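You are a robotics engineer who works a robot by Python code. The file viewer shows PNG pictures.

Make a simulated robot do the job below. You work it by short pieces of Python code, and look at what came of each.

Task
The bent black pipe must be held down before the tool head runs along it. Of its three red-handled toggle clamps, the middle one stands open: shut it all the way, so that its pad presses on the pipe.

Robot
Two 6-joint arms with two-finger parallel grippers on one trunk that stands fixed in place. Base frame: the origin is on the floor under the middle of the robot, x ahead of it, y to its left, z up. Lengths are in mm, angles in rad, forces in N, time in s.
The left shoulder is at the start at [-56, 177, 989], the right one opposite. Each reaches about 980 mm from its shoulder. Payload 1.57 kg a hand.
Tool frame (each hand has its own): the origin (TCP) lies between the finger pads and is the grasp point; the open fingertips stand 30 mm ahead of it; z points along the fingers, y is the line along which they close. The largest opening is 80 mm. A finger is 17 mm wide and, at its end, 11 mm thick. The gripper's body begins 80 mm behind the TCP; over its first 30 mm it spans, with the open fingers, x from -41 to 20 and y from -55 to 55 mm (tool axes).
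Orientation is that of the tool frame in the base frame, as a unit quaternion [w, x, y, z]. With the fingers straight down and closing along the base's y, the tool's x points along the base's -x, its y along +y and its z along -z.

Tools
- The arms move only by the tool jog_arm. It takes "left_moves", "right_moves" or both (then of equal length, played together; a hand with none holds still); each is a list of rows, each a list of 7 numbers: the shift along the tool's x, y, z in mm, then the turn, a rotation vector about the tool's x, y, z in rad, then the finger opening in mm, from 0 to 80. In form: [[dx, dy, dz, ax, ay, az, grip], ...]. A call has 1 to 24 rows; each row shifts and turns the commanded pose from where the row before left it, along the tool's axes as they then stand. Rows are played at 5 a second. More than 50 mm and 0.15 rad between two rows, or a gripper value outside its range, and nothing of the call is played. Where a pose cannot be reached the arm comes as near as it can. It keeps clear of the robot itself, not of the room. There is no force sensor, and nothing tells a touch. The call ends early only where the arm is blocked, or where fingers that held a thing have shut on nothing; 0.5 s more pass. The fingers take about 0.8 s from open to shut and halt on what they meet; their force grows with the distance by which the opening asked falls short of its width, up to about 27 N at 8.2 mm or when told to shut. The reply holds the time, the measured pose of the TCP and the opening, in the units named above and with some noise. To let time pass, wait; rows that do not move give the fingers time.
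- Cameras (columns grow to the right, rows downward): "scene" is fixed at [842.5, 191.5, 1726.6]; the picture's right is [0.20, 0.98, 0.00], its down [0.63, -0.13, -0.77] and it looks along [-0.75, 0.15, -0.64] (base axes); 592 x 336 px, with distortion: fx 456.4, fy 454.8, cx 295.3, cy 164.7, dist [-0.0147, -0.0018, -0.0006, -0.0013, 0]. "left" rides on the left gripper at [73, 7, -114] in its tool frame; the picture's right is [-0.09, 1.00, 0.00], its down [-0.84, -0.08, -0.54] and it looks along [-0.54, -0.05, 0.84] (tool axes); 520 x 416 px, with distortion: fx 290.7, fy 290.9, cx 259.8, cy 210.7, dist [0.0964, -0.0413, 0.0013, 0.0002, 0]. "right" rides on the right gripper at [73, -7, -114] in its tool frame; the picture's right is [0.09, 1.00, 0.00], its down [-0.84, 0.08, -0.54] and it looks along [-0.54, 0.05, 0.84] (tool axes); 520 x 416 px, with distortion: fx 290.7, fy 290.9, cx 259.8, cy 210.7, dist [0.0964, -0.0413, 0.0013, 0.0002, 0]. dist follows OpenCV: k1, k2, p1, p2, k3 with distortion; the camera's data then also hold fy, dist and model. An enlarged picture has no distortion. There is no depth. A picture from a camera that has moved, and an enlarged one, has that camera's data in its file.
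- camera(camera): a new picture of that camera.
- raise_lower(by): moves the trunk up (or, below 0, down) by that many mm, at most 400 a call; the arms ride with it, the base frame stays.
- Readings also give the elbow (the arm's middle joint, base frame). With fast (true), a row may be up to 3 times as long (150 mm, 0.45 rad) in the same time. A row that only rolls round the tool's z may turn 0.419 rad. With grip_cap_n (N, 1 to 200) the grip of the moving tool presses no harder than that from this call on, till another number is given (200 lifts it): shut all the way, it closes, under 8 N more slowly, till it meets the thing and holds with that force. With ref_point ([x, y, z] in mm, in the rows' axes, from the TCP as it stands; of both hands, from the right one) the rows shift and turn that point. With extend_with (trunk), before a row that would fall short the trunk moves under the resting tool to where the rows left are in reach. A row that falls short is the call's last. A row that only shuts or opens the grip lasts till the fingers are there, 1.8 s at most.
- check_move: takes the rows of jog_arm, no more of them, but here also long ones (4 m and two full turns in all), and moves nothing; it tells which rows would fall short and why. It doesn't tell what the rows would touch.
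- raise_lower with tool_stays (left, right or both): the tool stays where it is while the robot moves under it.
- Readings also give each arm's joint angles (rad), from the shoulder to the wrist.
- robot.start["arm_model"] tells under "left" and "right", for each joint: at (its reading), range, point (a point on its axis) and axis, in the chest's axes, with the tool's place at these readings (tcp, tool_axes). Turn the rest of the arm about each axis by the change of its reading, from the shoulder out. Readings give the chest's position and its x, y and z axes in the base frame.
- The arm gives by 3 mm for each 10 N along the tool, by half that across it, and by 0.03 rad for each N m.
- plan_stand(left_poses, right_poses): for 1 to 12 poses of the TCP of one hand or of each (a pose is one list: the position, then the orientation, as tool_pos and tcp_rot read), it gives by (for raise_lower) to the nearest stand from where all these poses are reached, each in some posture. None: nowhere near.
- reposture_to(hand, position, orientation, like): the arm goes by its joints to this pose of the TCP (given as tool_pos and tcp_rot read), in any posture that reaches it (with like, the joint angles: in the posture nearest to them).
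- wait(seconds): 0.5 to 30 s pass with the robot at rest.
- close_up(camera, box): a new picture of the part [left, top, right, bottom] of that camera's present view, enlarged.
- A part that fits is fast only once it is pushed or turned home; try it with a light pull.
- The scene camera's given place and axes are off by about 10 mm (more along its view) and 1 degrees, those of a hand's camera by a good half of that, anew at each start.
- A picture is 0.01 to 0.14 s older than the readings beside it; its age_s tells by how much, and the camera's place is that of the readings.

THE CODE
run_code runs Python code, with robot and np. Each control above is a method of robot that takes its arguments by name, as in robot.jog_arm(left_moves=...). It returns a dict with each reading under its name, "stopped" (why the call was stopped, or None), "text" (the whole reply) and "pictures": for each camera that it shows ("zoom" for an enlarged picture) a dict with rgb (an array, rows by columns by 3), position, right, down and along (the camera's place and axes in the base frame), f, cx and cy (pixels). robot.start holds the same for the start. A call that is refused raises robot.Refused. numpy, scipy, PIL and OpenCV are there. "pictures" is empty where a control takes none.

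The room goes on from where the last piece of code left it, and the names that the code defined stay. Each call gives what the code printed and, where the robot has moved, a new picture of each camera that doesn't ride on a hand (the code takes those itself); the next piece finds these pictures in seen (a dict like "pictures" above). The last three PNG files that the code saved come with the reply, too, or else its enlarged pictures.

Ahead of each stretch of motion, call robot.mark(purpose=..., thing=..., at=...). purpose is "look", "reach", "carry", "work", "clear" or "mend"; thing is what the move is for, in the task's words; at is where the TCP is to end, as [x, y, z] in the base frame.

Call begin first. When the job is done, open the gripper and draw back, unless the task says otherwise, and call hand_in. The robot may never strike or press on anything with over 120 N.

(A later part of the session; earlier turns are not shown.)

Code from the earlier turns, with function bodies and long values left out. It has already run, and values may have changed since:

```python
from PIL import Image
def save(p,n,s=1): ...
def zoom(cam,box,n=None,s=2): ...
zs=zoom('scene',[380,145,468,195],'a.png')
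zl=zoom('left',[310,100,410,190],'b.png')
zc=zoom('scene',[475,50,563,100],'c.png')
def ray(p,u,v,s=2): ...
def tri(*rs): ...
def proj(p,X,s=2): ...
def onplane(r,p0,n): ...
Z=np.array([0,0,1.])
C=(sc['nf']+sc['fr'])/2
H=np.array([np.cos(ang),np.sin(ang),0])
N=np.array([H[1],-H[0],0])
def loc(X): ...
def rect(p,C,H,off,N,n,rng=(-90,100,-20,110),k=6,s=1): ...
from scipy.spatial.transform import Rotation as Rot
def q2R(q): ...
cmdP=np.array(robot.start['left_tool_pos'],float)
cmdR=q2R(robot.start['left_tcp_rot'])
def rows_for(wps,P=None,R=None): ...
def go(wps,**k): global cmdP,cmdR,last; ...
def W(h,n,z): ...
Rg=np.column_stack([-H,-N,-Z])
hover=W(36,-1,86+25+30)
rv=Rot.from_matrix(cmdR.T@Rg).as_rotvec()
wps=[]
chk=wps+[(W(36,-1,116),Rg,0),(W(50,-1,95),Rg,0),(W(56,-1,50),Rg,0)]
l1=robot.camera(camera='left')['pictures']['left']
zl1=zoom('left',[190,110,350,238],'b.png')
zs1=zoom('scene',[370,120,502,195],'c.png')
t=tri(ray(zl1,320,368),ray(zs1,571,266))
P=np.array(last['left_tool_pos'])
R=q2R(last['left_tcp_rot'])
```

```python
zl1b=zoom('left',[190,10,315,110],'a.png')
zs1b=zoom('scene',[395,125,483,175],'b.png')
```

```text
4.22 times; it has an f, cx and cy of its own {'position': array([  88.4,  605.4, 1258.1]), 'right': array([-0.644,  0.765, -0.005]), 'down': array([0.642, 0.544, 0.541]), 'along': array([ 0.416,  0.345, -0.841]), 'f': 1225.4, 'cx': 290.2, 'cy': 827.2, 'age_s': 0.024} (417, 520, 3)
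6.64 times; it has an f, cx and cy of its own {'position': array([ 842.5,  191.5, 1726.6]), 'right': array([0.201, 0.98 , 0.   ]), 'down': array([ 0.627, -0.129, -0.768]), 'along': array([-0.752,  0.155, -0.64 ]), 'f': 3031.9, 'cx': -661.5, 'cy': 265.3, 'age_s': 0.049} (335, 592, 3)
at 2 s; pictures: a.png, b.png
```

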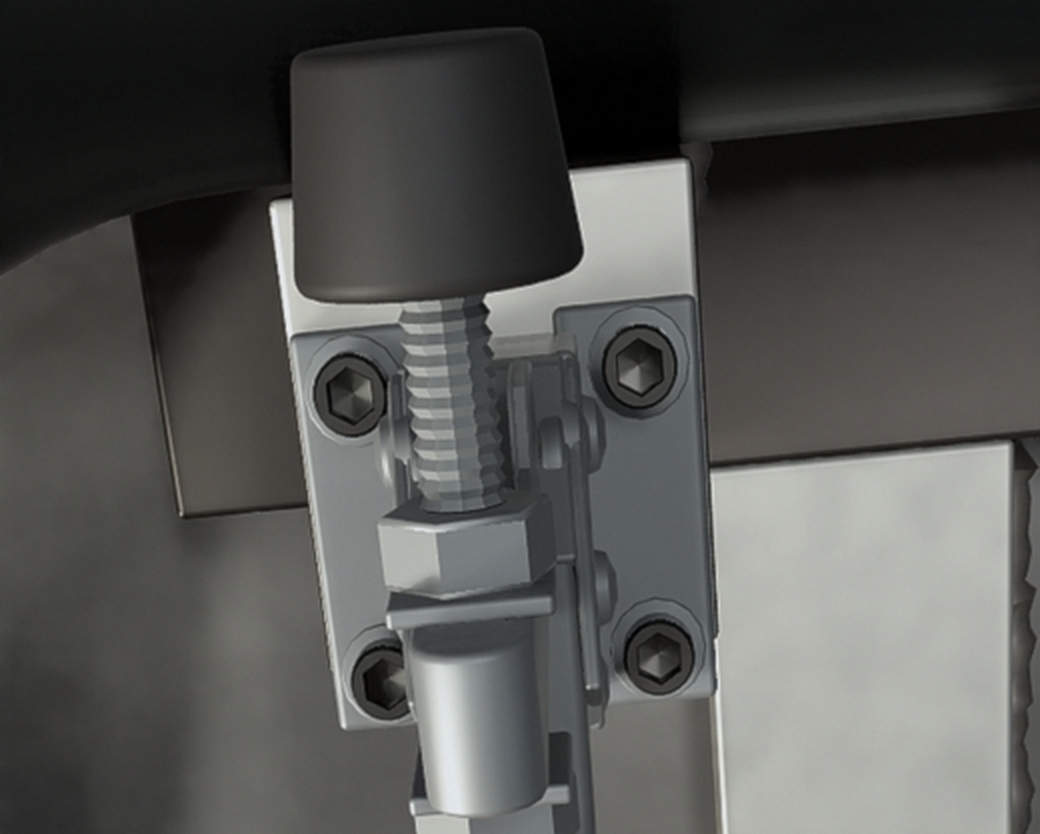

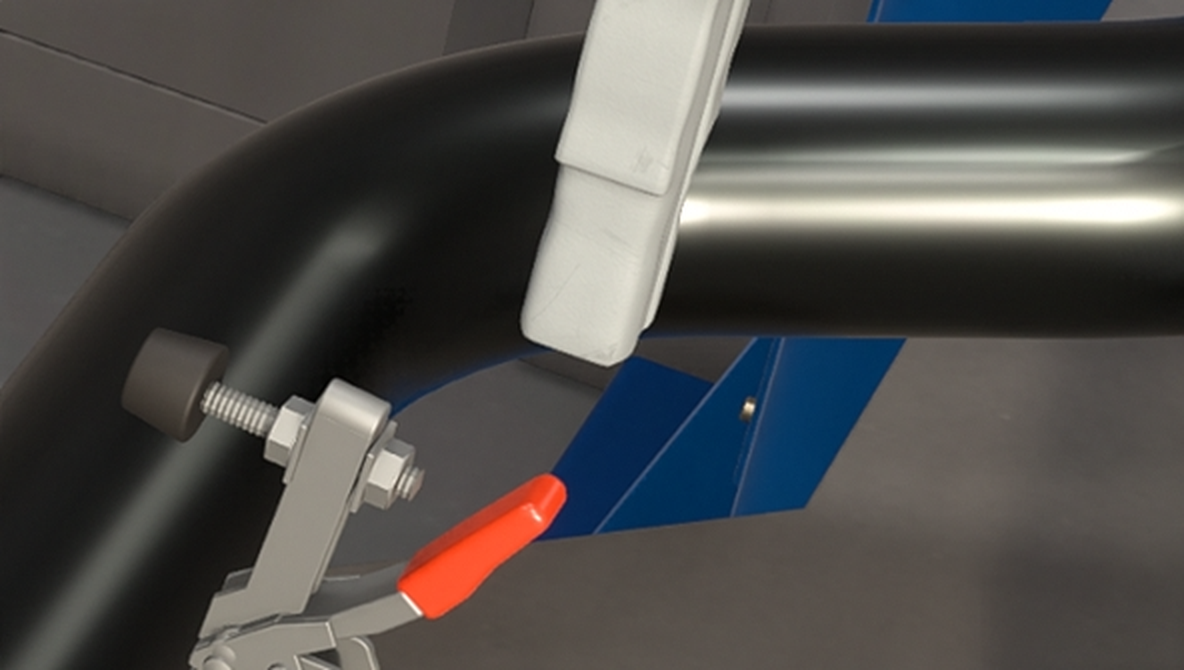

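```python
from scipy.optimize import least_squares
R0=q2R(robot.start['left_tcp_rot']); P1=np.array(last['left_tool_pos']); R1=q2R(last['left_tcp_rot'])
obs={'nf':[(zs,'s',369,503),(zl,0,296,355),(zl1b,1,350,395)],
'ff':[(zl,0,441,208),(zl1b,1,640,366)],
'fr':[(zl,0,561,322),(zl1b,1,660,657)],
'nr':[(zs,'s',502,557),(zl1b,1,386,683)],
'bnf':[(zs,'s',273,520),(zl,0,184,304),(zl1b,1,271,202)],
'bff':[(zs,'s',354,405),(zl,0,386,91),(zl1b,1,689,158)],
'pnf':[(zs,'s',331,533),(zl,0,240,351),(zl1b,1,291,335)],
'pfr':[(zs,'s',590,488),(zl,0,603,307),(zl1b,1,715,695)],
'tip':[(zs,'s',750,226),(zl,0,803,735),(zl1,1,417,300)],
'post1':[(zl,0,841,151),(zl1,1,787,100)],
'post2':[(zl,0,657,325),(zl1,1,573,120)],
'base':[(zl,0,120,387),(zl1b,1,182,517)],
'speck':[(zl,0,814,513),(zl1,1,651,181)],
}
del obs['speck']
names=list(obs)
def cam(p,k,x):
    q=dict(p)
    if k=='s': dR=Rot.from_rotvec(x[3:6]).as_matrix(); dp=x[0:3]
    else:
        Rt=[R0,R1][k]; dR=Rot.from_rotvec(Rt@x[9:12]+x[12+3*k:15+3*k]).as_matrix(); dp=Rt@x[6:9]
    q['position']=p['position']+dp
    for a in('right','down','along'): q[a]=dR@p[a]
    return q
X0=np.concatenate([np.zeros(18)]+[tri(*[ray(p,u,v) for p,k,u,v in obs[n]])[0] for n in names])
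def res(x):
    r=[x[0:3]/8,x[3:6]/.012,x[6:9]/4,x[9:12]/.007,x[12:18]/.002]
    pts={n:x[18+3*i:21+3*i] for i,n in enumerate(names)}
    for n in names:
        for p,k,u,v in obs[n]: r.append((proj(cam(p,k,x),pts[n])-[u,v])/(5 if n=='tip' else 2))
    r.append((proj(cam(zl1,1,x),P1+R1@[8,0,30])-[446,339])/[4,10])
    r.append((proj(cam(zs1b,'s',x),P1+R1@[0,-8,30])-[572,353])/[4,8])
    r.append([(pts['nf'][2]-pts[n][2])/.3 for n in('ff','fr','nr')])
    return np.concatenate(r)
s=least_squares(res,X0,x_scale='jac'); xs=s.x; print(s.cost,xs[:18])
cov=np.linalg.inv(s.jac.T@s.jac); sd=np.sqrt(np.diag(cov))
pts={n:xs[18+3*i:21+3*i] for i,n in enumerate(names)}
for i,n in enumerate(names): print(n,loc(pts[n]),sd[18+3*i:21+3*i])
```

```text
9.73366168194366 [-1.872 -2.39  -7.735  0.004 -0.002 -0.001 -5.936  0.262  5.984  0.002  0.003  0.002  0.001 -0.    -0.    -0.001 -0.     0.   ]
nf [-10.112  16.794   3.225] [0.789 0.71  1.698]
ff [-9.85  -9.066  3.143] [0.736 0.692 1.719]
fr [14.479 -8.916  3.145] [0.715 0.702 1.725]
nr [14.336 17.03   3.259] [0.769 0.722 1.689]
bnf [-25.052  22.195  -3.349] [0.846 0.746 1.79 ]
bff [-24.829 -14.67   -3.429] [0.773 0.71  1.814]
pnf [-14.764  21.845  -1.699] [0.823 0.736 1.763]
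pfr [ 19.351 -13.878  -1.477] [0.704 0.702 1.753]
tip [37.297  3.458 78.636] [0.703 0.639 1.616]
post1 [ 72.554 -53.807 -88.722] [1.296 1.424 3.806]
post2 [ 73.103 -16.058 -90.502] [1.572 1.282 3.985]
base [  9.354  49.238 -89.438] [1.379 1.005 2.739]
at 2 s; pictures: none, as the robot has not moved
```

```python
C=sum(pts[n] for n in('nf','ff','fr','nr'))/4; C[2]=(pts['bnf'][2]+pts['bff'][2])/2; print(C)
def arc(th):
    f=th/57; th=np.radians(th)
    return W(1.3+59*np.cos(th)-3*np.sin(th)+(2*f-3.5*(1-f)),0,30.5+60*np.sin(th)+3*np.cos(th)+30)
a0=arc(57)+Z*3
wps=[]
for s,sx in((.2,.45),(.55,.9),(.82,1),(1,1)):
    p=cmdP+(a0-cmdP)*np.array([sx,sx,s]); wps.append((p,Rg,0))
for th in(54,48,42,36,30,24,18,13,8,4,0): wps.append((arc(th),Rg,0))
wps.append((arc(0)-Z*3,Rg,0))
print(np.array([loc(w[0]) for w in wps]))
robot.mark(purpose='work',thing='red handle of the middle toggle clamp',at=[float(v) for v in wps[-1][0]])
go(wps)
l2=robot.camera(camera='left')['pictures']['left']; save(l2,'a.png',2)
zs2=zoom('scene',[370,145,458,195],'b.png')
rect(cam(zs2,'s',xs),C,H,5,N,'c.png');
```

```text
[ 123.636  624.904 1001.211]
[[ 33.396  -2.728 138.602]
 [ 33.005  -0.496 128.475]
 [ 32.918   0.    120.662]
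 [ 32.918   0.    115.454]
 [ 35.263  -0.    110.804]
 [ 39.681   0.    107.096]
 [ 43.691  -0.    102.877]
 [ 47.242  -0.     98.194]
 [ 50.29    0.     93.098]
 [ 52.795   0.     87.645]
 [ 54.722   0.     81.894]
 [ 55.867   0.     76.92 ]
 [ 56.58    0.     71.821]
 [ 56.833  -0.     67.678]
 [ 56.8     0.     63.5  ]
 [ 56.8     0.     60.5  ]]
time_s: 5.6
left_tool_pos: [162.0, 665.9, 1064.7]
left_tcp_rot: [0.001, -0.385, 0.923, -0.001]
left_gripper_width: 0.3
left_joint angles: [1.234, 0.304, 0.0, 1.581, 0.141, 1.524, -0.447]
left_elbow: [25.3, 275.4, 1307.6]
right_tool_pos: [410.6, 42.2, 1222.9]
right_tcp_rot: [-0.001, 0.0, 1.0, 0.0]
right_gripper_width: 79.8
right_joint angles: [-0.506, 0.29, 0.0, 0.934, -0.072, 1.443, 0.511]
right_elbow: [77.7, -129.7, 1301.2]
left joints allow a turn about the tool's z of: [2.443, -3.316]
trunk travel left (down, up): [-272.0, 56.0]
chest position: [-84.1, -0.2, 993.8]
chest axes: [[0.9895, 0.0001, -0.1446], [0.0, 1.0, 0.0007], [0.1446, -0.0007, 0.9895]]
stopped None cmd [56.8  0.  60.5] meas [56.13  -1.371 63.489]
6.64 times; it has an f, cx and cy of its own {'position': array([ 842.5,  191.5, 1726.6]), 'right': array([0.201, 0.98 , 0.   ]), 'down': array([ 0.627, -0.129, -0.768]), 'along': array([-0.752,  0.155, -0.64 ]), 'f': 3031.9, 'cx': -494.8, 'cy': 131.5, 'age_s': 0.046} (335, 592, 3)
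at 6 s; pictures: scene, a.png, b.png, c.png
```

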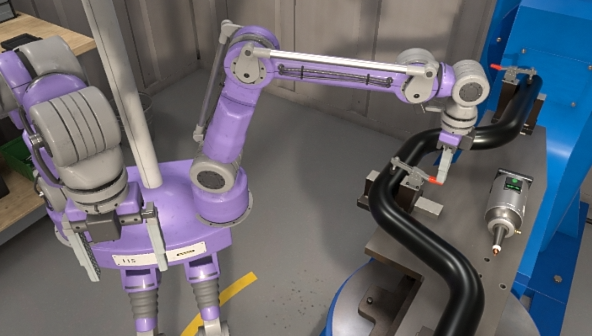

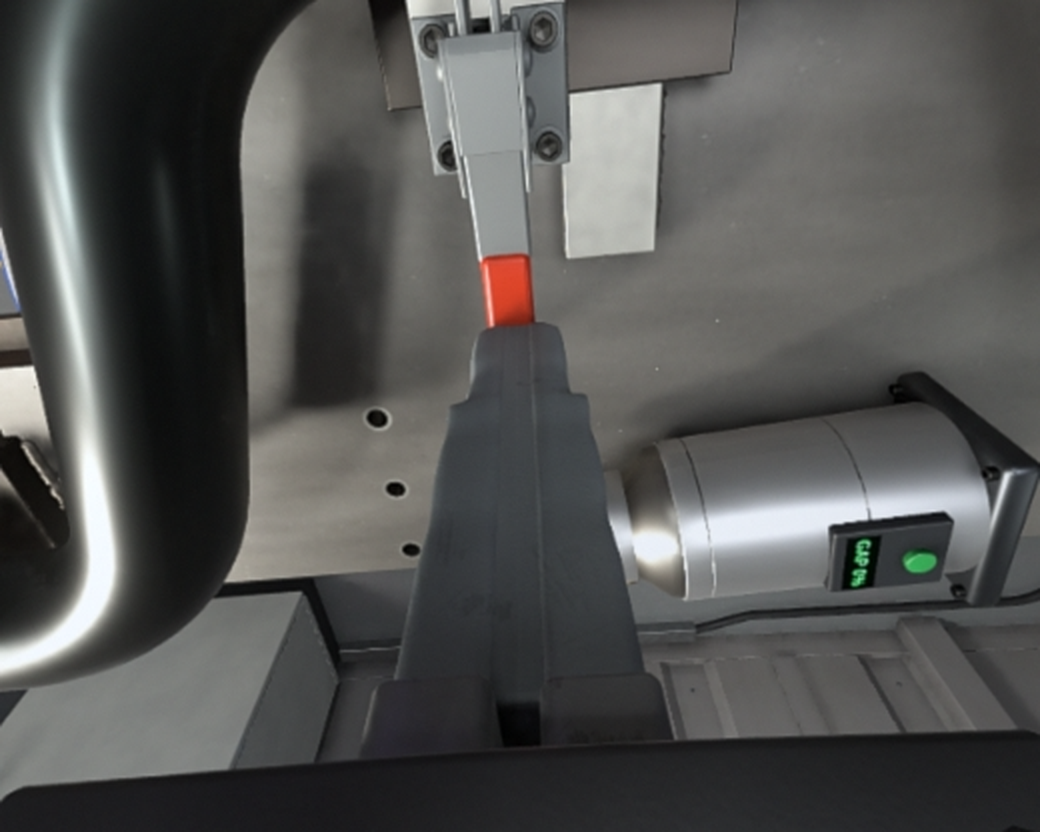

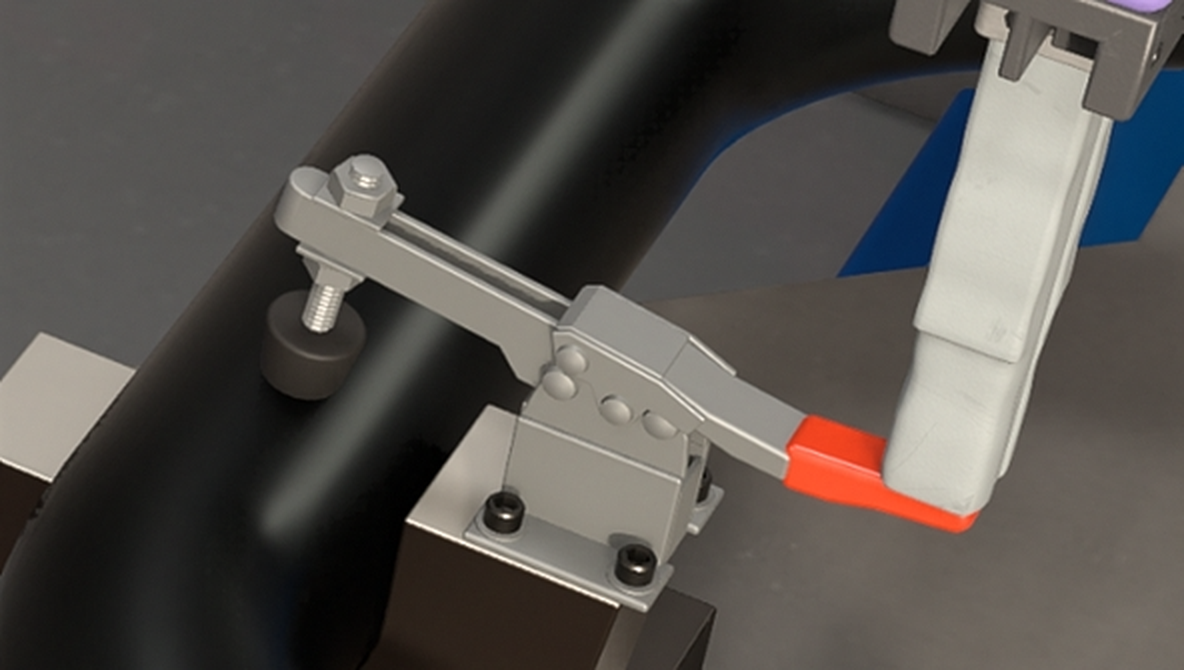

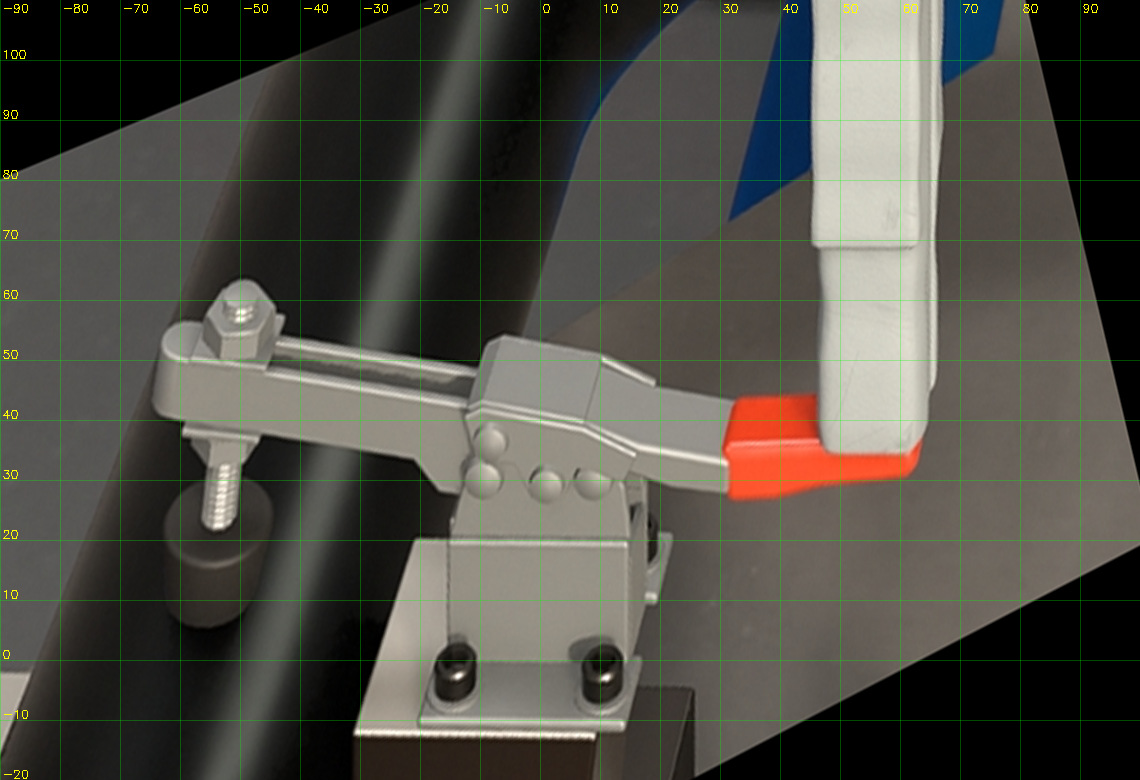

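```python
wps=[(W(56.8,0.3,z),Rg,0) for z in(58,55,52.5)]
robot.mark(purpose='work',thing='red handle of the middle toggle clamp',at=[float(v) for v in wps[-1][0]])
go(wps)
zs3=zoom('scene',[370,145,458,195],'b.png')
rect(cam(zs3,'s',xs),C,H,5,N,'c.png');
```

```text
time_s: 6.4
left_tool_pos: [161.7, 665.6, 1061.8]
left_tcp_rot: [0.0, -0.386, 0.922, 0.0]
left_gripper_width: 0.3
left_joint angles: [1.23, 0.304, 0.0, 1.592, 0.136, 1.522, -0.443]
left_elbow: [25.5, 273.2, 1310.7]
right_tool_pos: [410.4, 41.9, 1222.7]
right_tcp_rot: [-0.001, 0.0, 1.0, 0.0]
right_gripper_width: 79.8
right_joint angles: [-0.506, 0.29, 0.0, 0.935, -0.072, 1.443, 0.511]
right_elbow: [77.7, -129.7, 1301.2]
left joints allow a turn about the tool's z of: [2.443, -3.316]
trunk travel left (down, up): [-272.0, 56.0]
chest position: [-84.2, -0.5, 993.8]
chest axes: [[0.9895, 0.0001, -0.1445], [0.0, 1.0, 0.001], [0.1445, -0.001, 0.9895]]
stopped None cmd [56.8  0.3 52.5] meas [55.706 -1.375 60.589]
6.64 times; it has an f, cx and cy of its own {'position': array([ 842.5,  191.5, 1726.6]), 'right': array([0.201, 0.98 , 0.   ]), 'down': array([ 0.627, -0.129, -0.768]), 'along': array([-0.752,  0.155, -0.64 ]), 'f': 3031.9, 'cx': -494.8, 'cy': 131.5, 'age_s': 0.043} (335, 592, 3)
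at 6 s; pictures: scene, b.png, c.png
```

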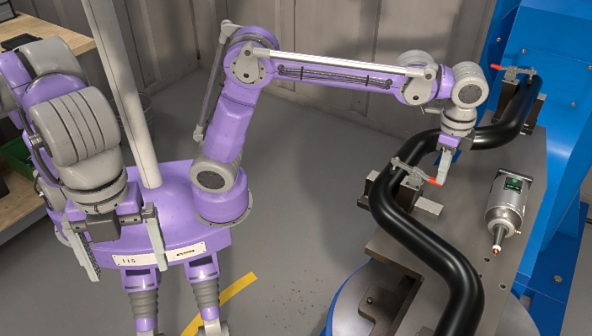

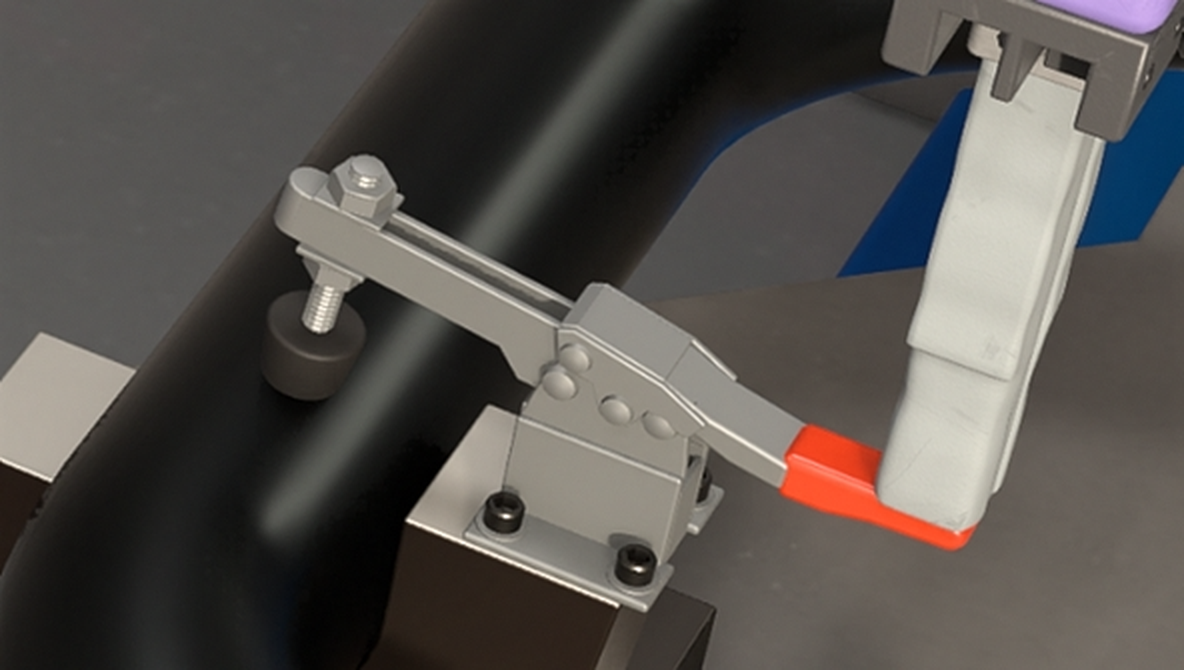

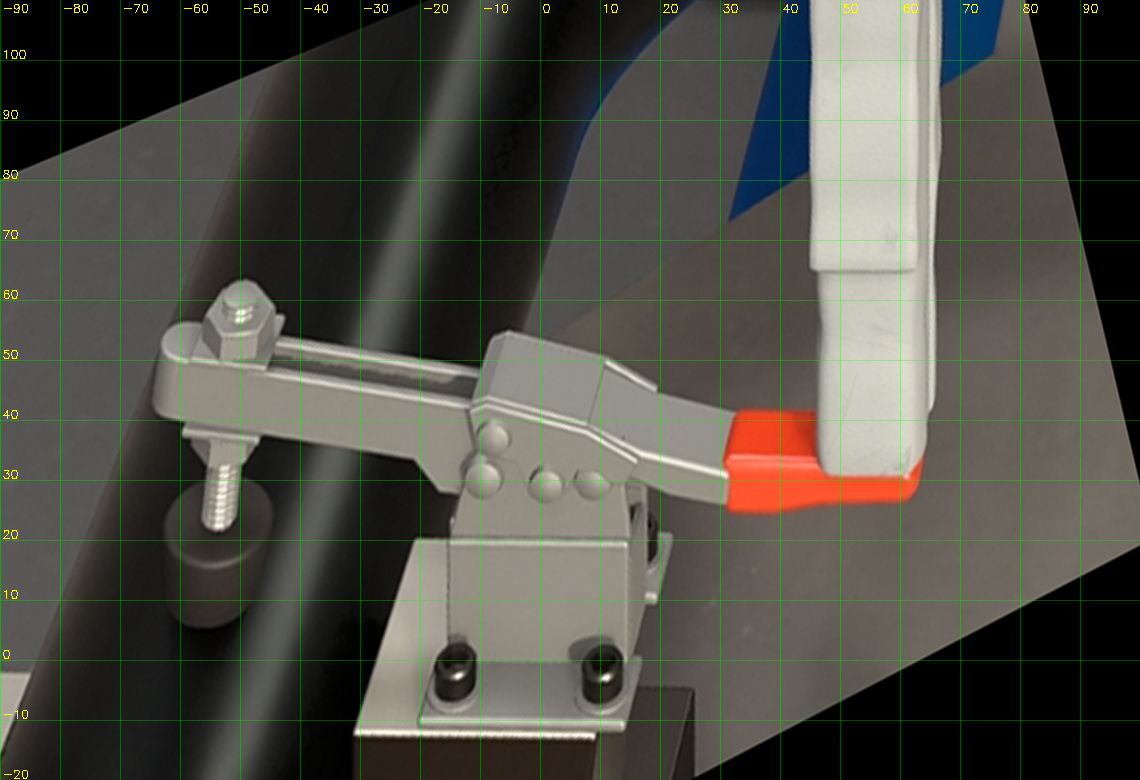

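```python
Ha=np.array([1,1,0])/2**.5; Na=np.array([1,-1,0])/2**.5
zcc=cam(zc,'s',xs)
for zz in (1008,1040,1050,1060):
    a=onplane(ray(zcc,391,381),[0,0,zz],Z); b=onplane(ray(zcc,504,410),[0,0,zz],Z)
    e=[onplane(ray(zcc,*uv),[0,0,zz-6.6],Z) for uv in [(379,419),(558,468),(597,401)]]
    print(zz,np.linalg.norm(a-b),np.linalg.norm(e[2]-e[1]),np.degrees(np.arctan2(*(e[1]-e[0])[1::-1])))
zz=1046
a=onplane(ray(zcc,391,381),[0,0,zz],Z); b=onplane(ray(zcc,504,410),[0,0,zz],Z)
C2=(a+b)/2-Na*13; C2[2]=zz-6.6
i1=rect(zcc,C2,-Ha,6,Na,'a.png',rng=(-30,70,10,50),k=12)
i2=rect(cam(zs3,'s',xs),C,Ha,6,Na,'a.png',rng=(-30,70,10,50),k=12)
Image.fromarray(np.vstack([i1,i2])).save('a.png')
```

```text
1008 26.005748617514946 38.52251813162194 44.54063356697567
1040 24.835085222603176 36.80435751291769 44.540633566975835
1050 24.46925291169343 36.26743231957238 44.54063356697603
1060 24.103420600783295 35.73050712622755 44.540633566975735
at 6 s; pictures: a.png
```

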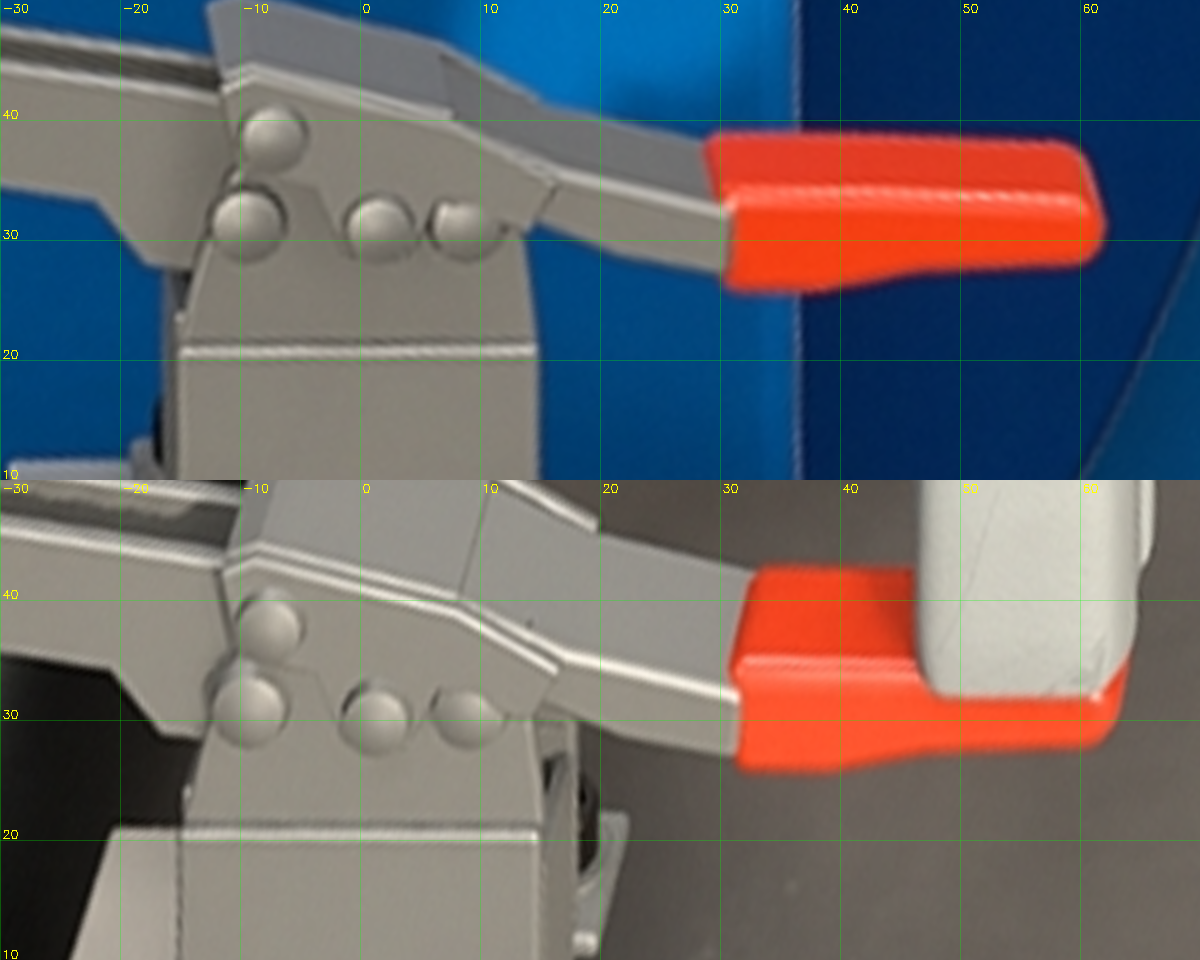

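```python
wps=[(W(56.8,0.3,z),Rg,0) for z in(50.5,48.5)]
robot.mark(purpose='work',thing='red handle of the middle toggle clamp',at=[float(v) for v in wps[-1][0]])
go(wps)
zs4=zoom('scene',[370,145,458,195],'b.png')
i3=rect(cam(zs4,'s',xs),C,Ha,6,Na,'a.png',rng=(-30,70,10,50),k=12)
Image.fromarray(np.vstack([i2,i3])).save('a.png')
```

```text
time_s: 7.2
left_tool_pos: [161.9, 665.4, 1061.8]
left_tcp_rot: [-0.001, -0.385, 0.923, 0.004]
left_gripper_width: 0.3
left_joint angles: [1.229, 0.305, 0.0, 1.592, 0.129, 1.52, -0.44]
left_elbow: [29.9, 273.4, 1309.5]
right_tool_pos: [411.6, 40.8, 1222.7]
right_tcp_rot: [0.0, 0.0, 1.0, 0.0]
right_gripper_width: 79.8
right_joint angles: [-0.506, 0.29, 0.0, 0.935, -0.072, 1.443, 0.511]
right_elbow: [77.7, -129.7, 1301.2]
left joints allow a turn about the tool's z of: [2.443, -3.316]
trunk travel left (down, up): [-272.0, 56.0]
chest position: [-85.7, -1.1, 993.8]
chest axes: [[0.9895, 0.0003, -0.1443], [0.0, 1.0, 0.0018], [0.1443, -0.0018, 0.9895]]
stopped None cmd [56.8  0.3 48.5] meas [55.703 -1.092 60.589]
6.64 times; it has an f, cx and cy of its own {'position': array([ 842.5,  191.5, 1726.6]), 'right': array([0.201, 0.98 , 0.   ]), 'down': array([ 0.627, -0.129, -0.768]), 'along': array([-0.752,  0.155, -0.64 ]), 'f': 3031.9, 'cx': -494.8, 'cy': 131.5, 'age_s': 0.039} (335, 592, 3)
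at 7 s; pictures: scene, b.png, a.png
```

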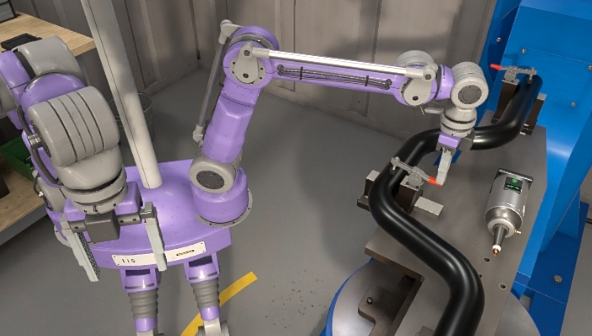

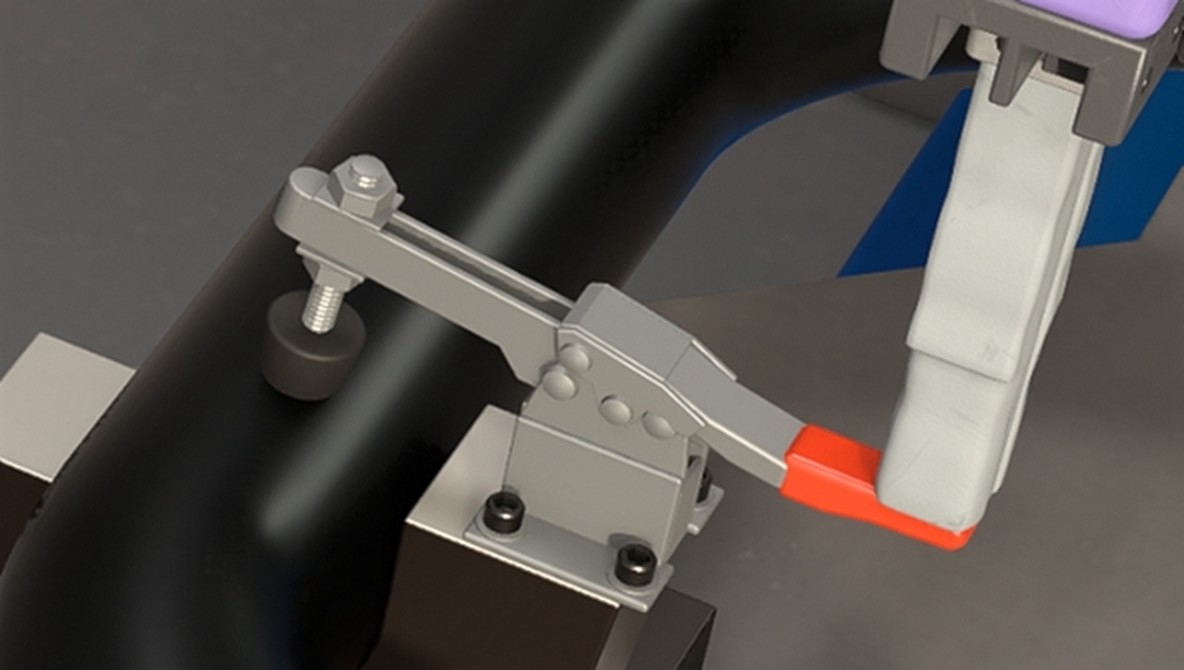

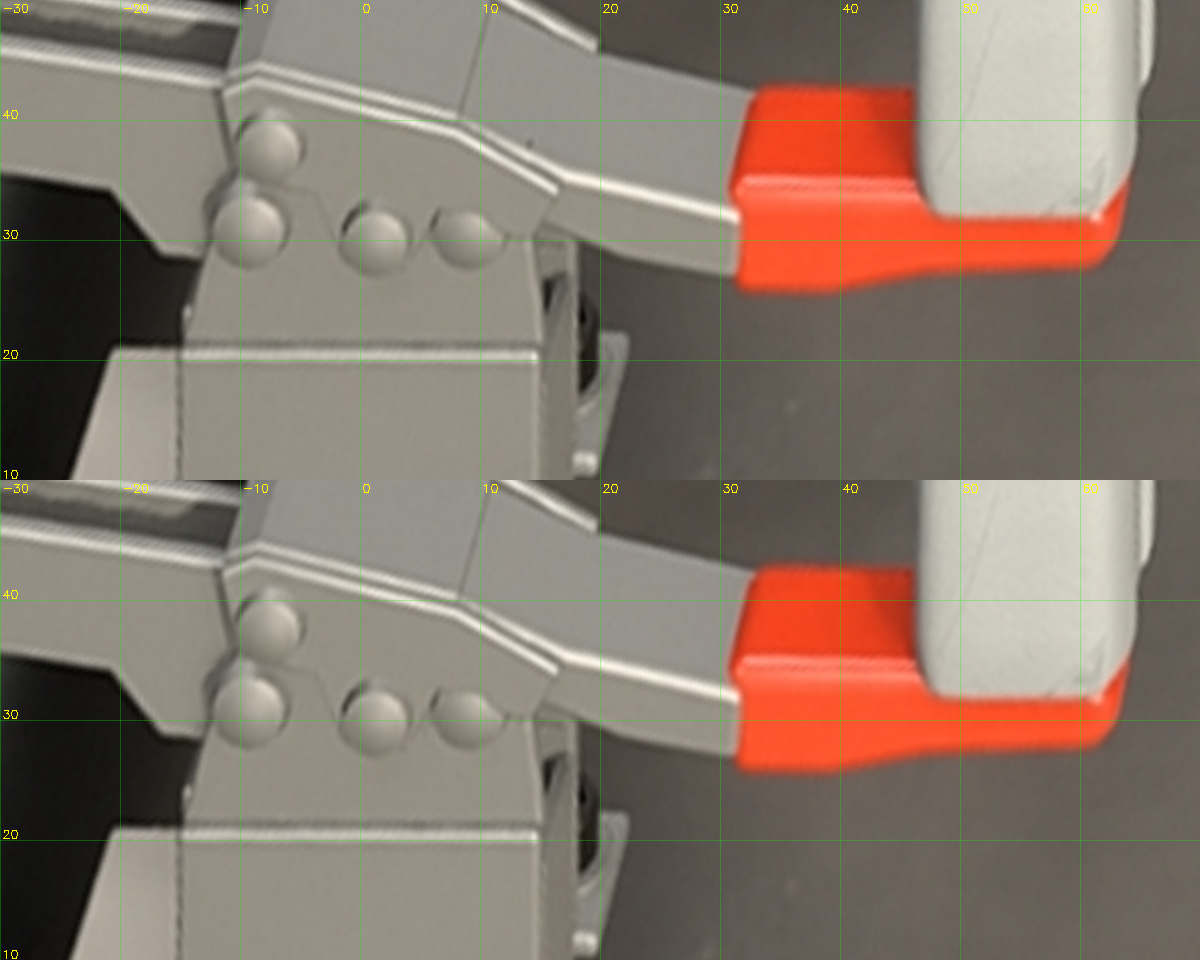

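```python
wps=[(W(56.8,0.3,z),Rg,g) for z,g in((57,0),(74,0),(99,0),(128,25),(155,50),(175,75),(185,80))]
robot.mark(purpose='clear',thing='red handle of the middle toggle clamp',at=[float(v) for v in wps[-1][0]])
go(wps)
zs5=zoom('scene',[370,145,458,195],'b.png')
i4=rect(cam(zs5,'s',xs),C,Ha,6,Na,'a.png',rng=(-30,70,10,50),k=12)
Image.fromarray(np.vstack([i1,i4])).save('a.png')
l5=robot.camera(camera='left')['pictures']['left']; save(l5,'c.png',2)
```

```text
time_s: 9.0
left_tool_pos: [162.5, 663.3, 1186.6]
left_tcp_rot: [-0.002, -0.385, 0.923, 0.0]
left_gripper_width: 79.7
left_joint angles: [1.258, 0.354, 0.0, 1.171, 0.134, 1.529, -0.469]
left_elbow: [26.0, 286.6, 1302.3]
right_tool_pos: [411.5, 43.7, 1224.0]
right_tcp_rot: [-0.001, 0.0, 1.0, 0.0]
right_gripper_width: 79.8
right_joint angles: [-0.506, 0.291, 0.0, 0.934, -0.072, 1.443, 0.511]
right_elbow: [77.7, -129.7, 1301.2]
left joints allow a turn about the tool's z of: [2.443, -3.491]
trunk travel left (down, up): [-272.0, 56.0]
chest position: [-84.9, -0.4, 992.4]
chest axes: [[0.9895, 0.0, -0.1448], [0.0, 1.0, 0.0], [0.1448, 0.0, 0.9895]]
stopped None cmd [ 56.8   0.3 185. ] meas [ 54.626   0.808 185.389]
6.64 times; it has an f, cx and cy of its own {'position': array([ 842.5,  191.5, 1726.6]), 'right': array([0.201, 0.98 , 0.   ]), 'down': array([ 0.627, -0.129, -0.768]), 'along': array([-0.752,  0.155, -0.64 ]), 'f': 3031.9, 'cx': -494.8, 'cy': 131.5, 'age_s': 0.032} (335, 592, 3)
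at 9 s; pictures: scene, b.png, a.png, c.png
```

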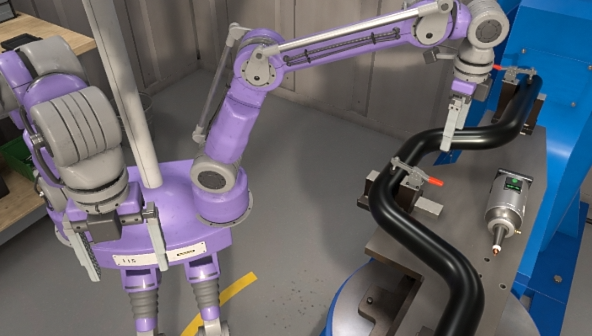

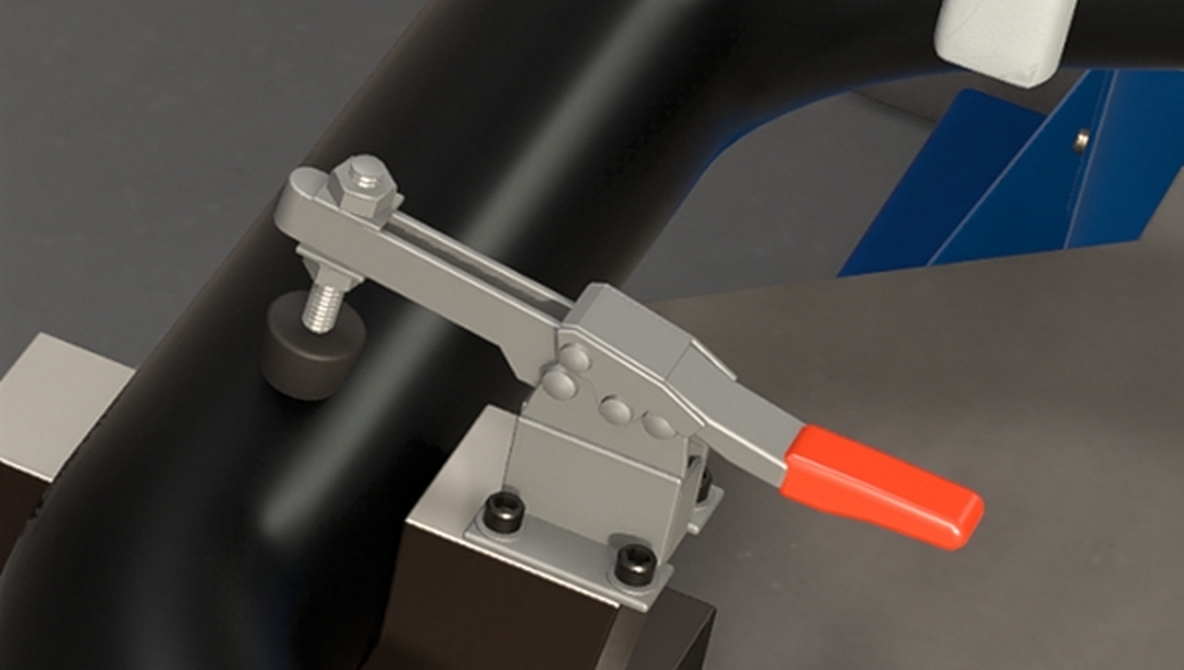

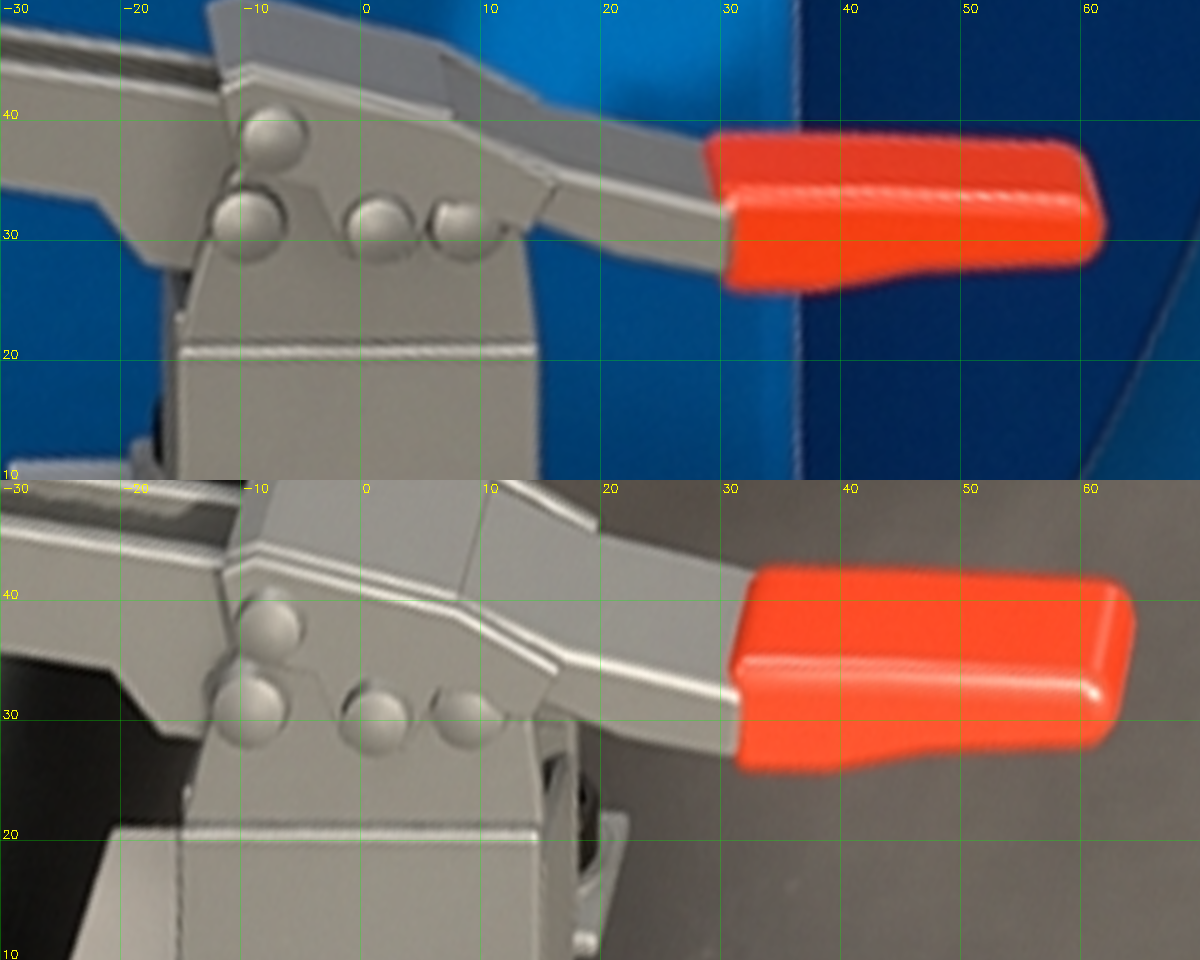

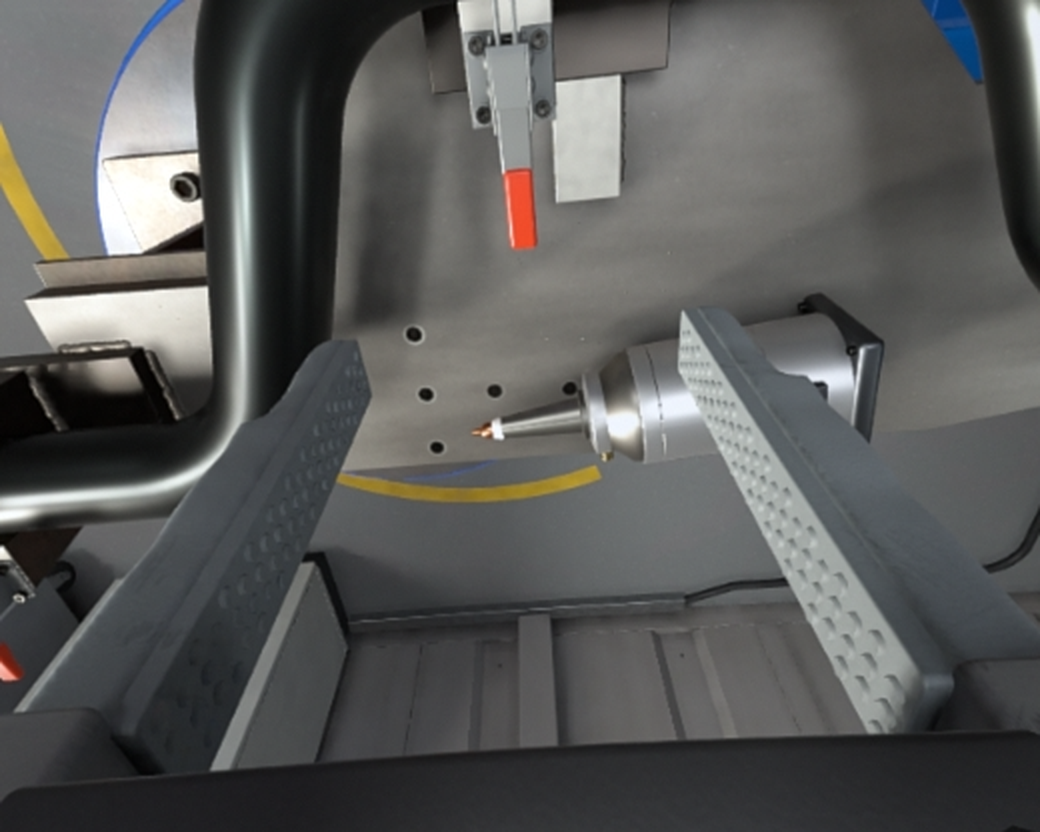

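Request:
hand_in()

```text
Handed in.
```

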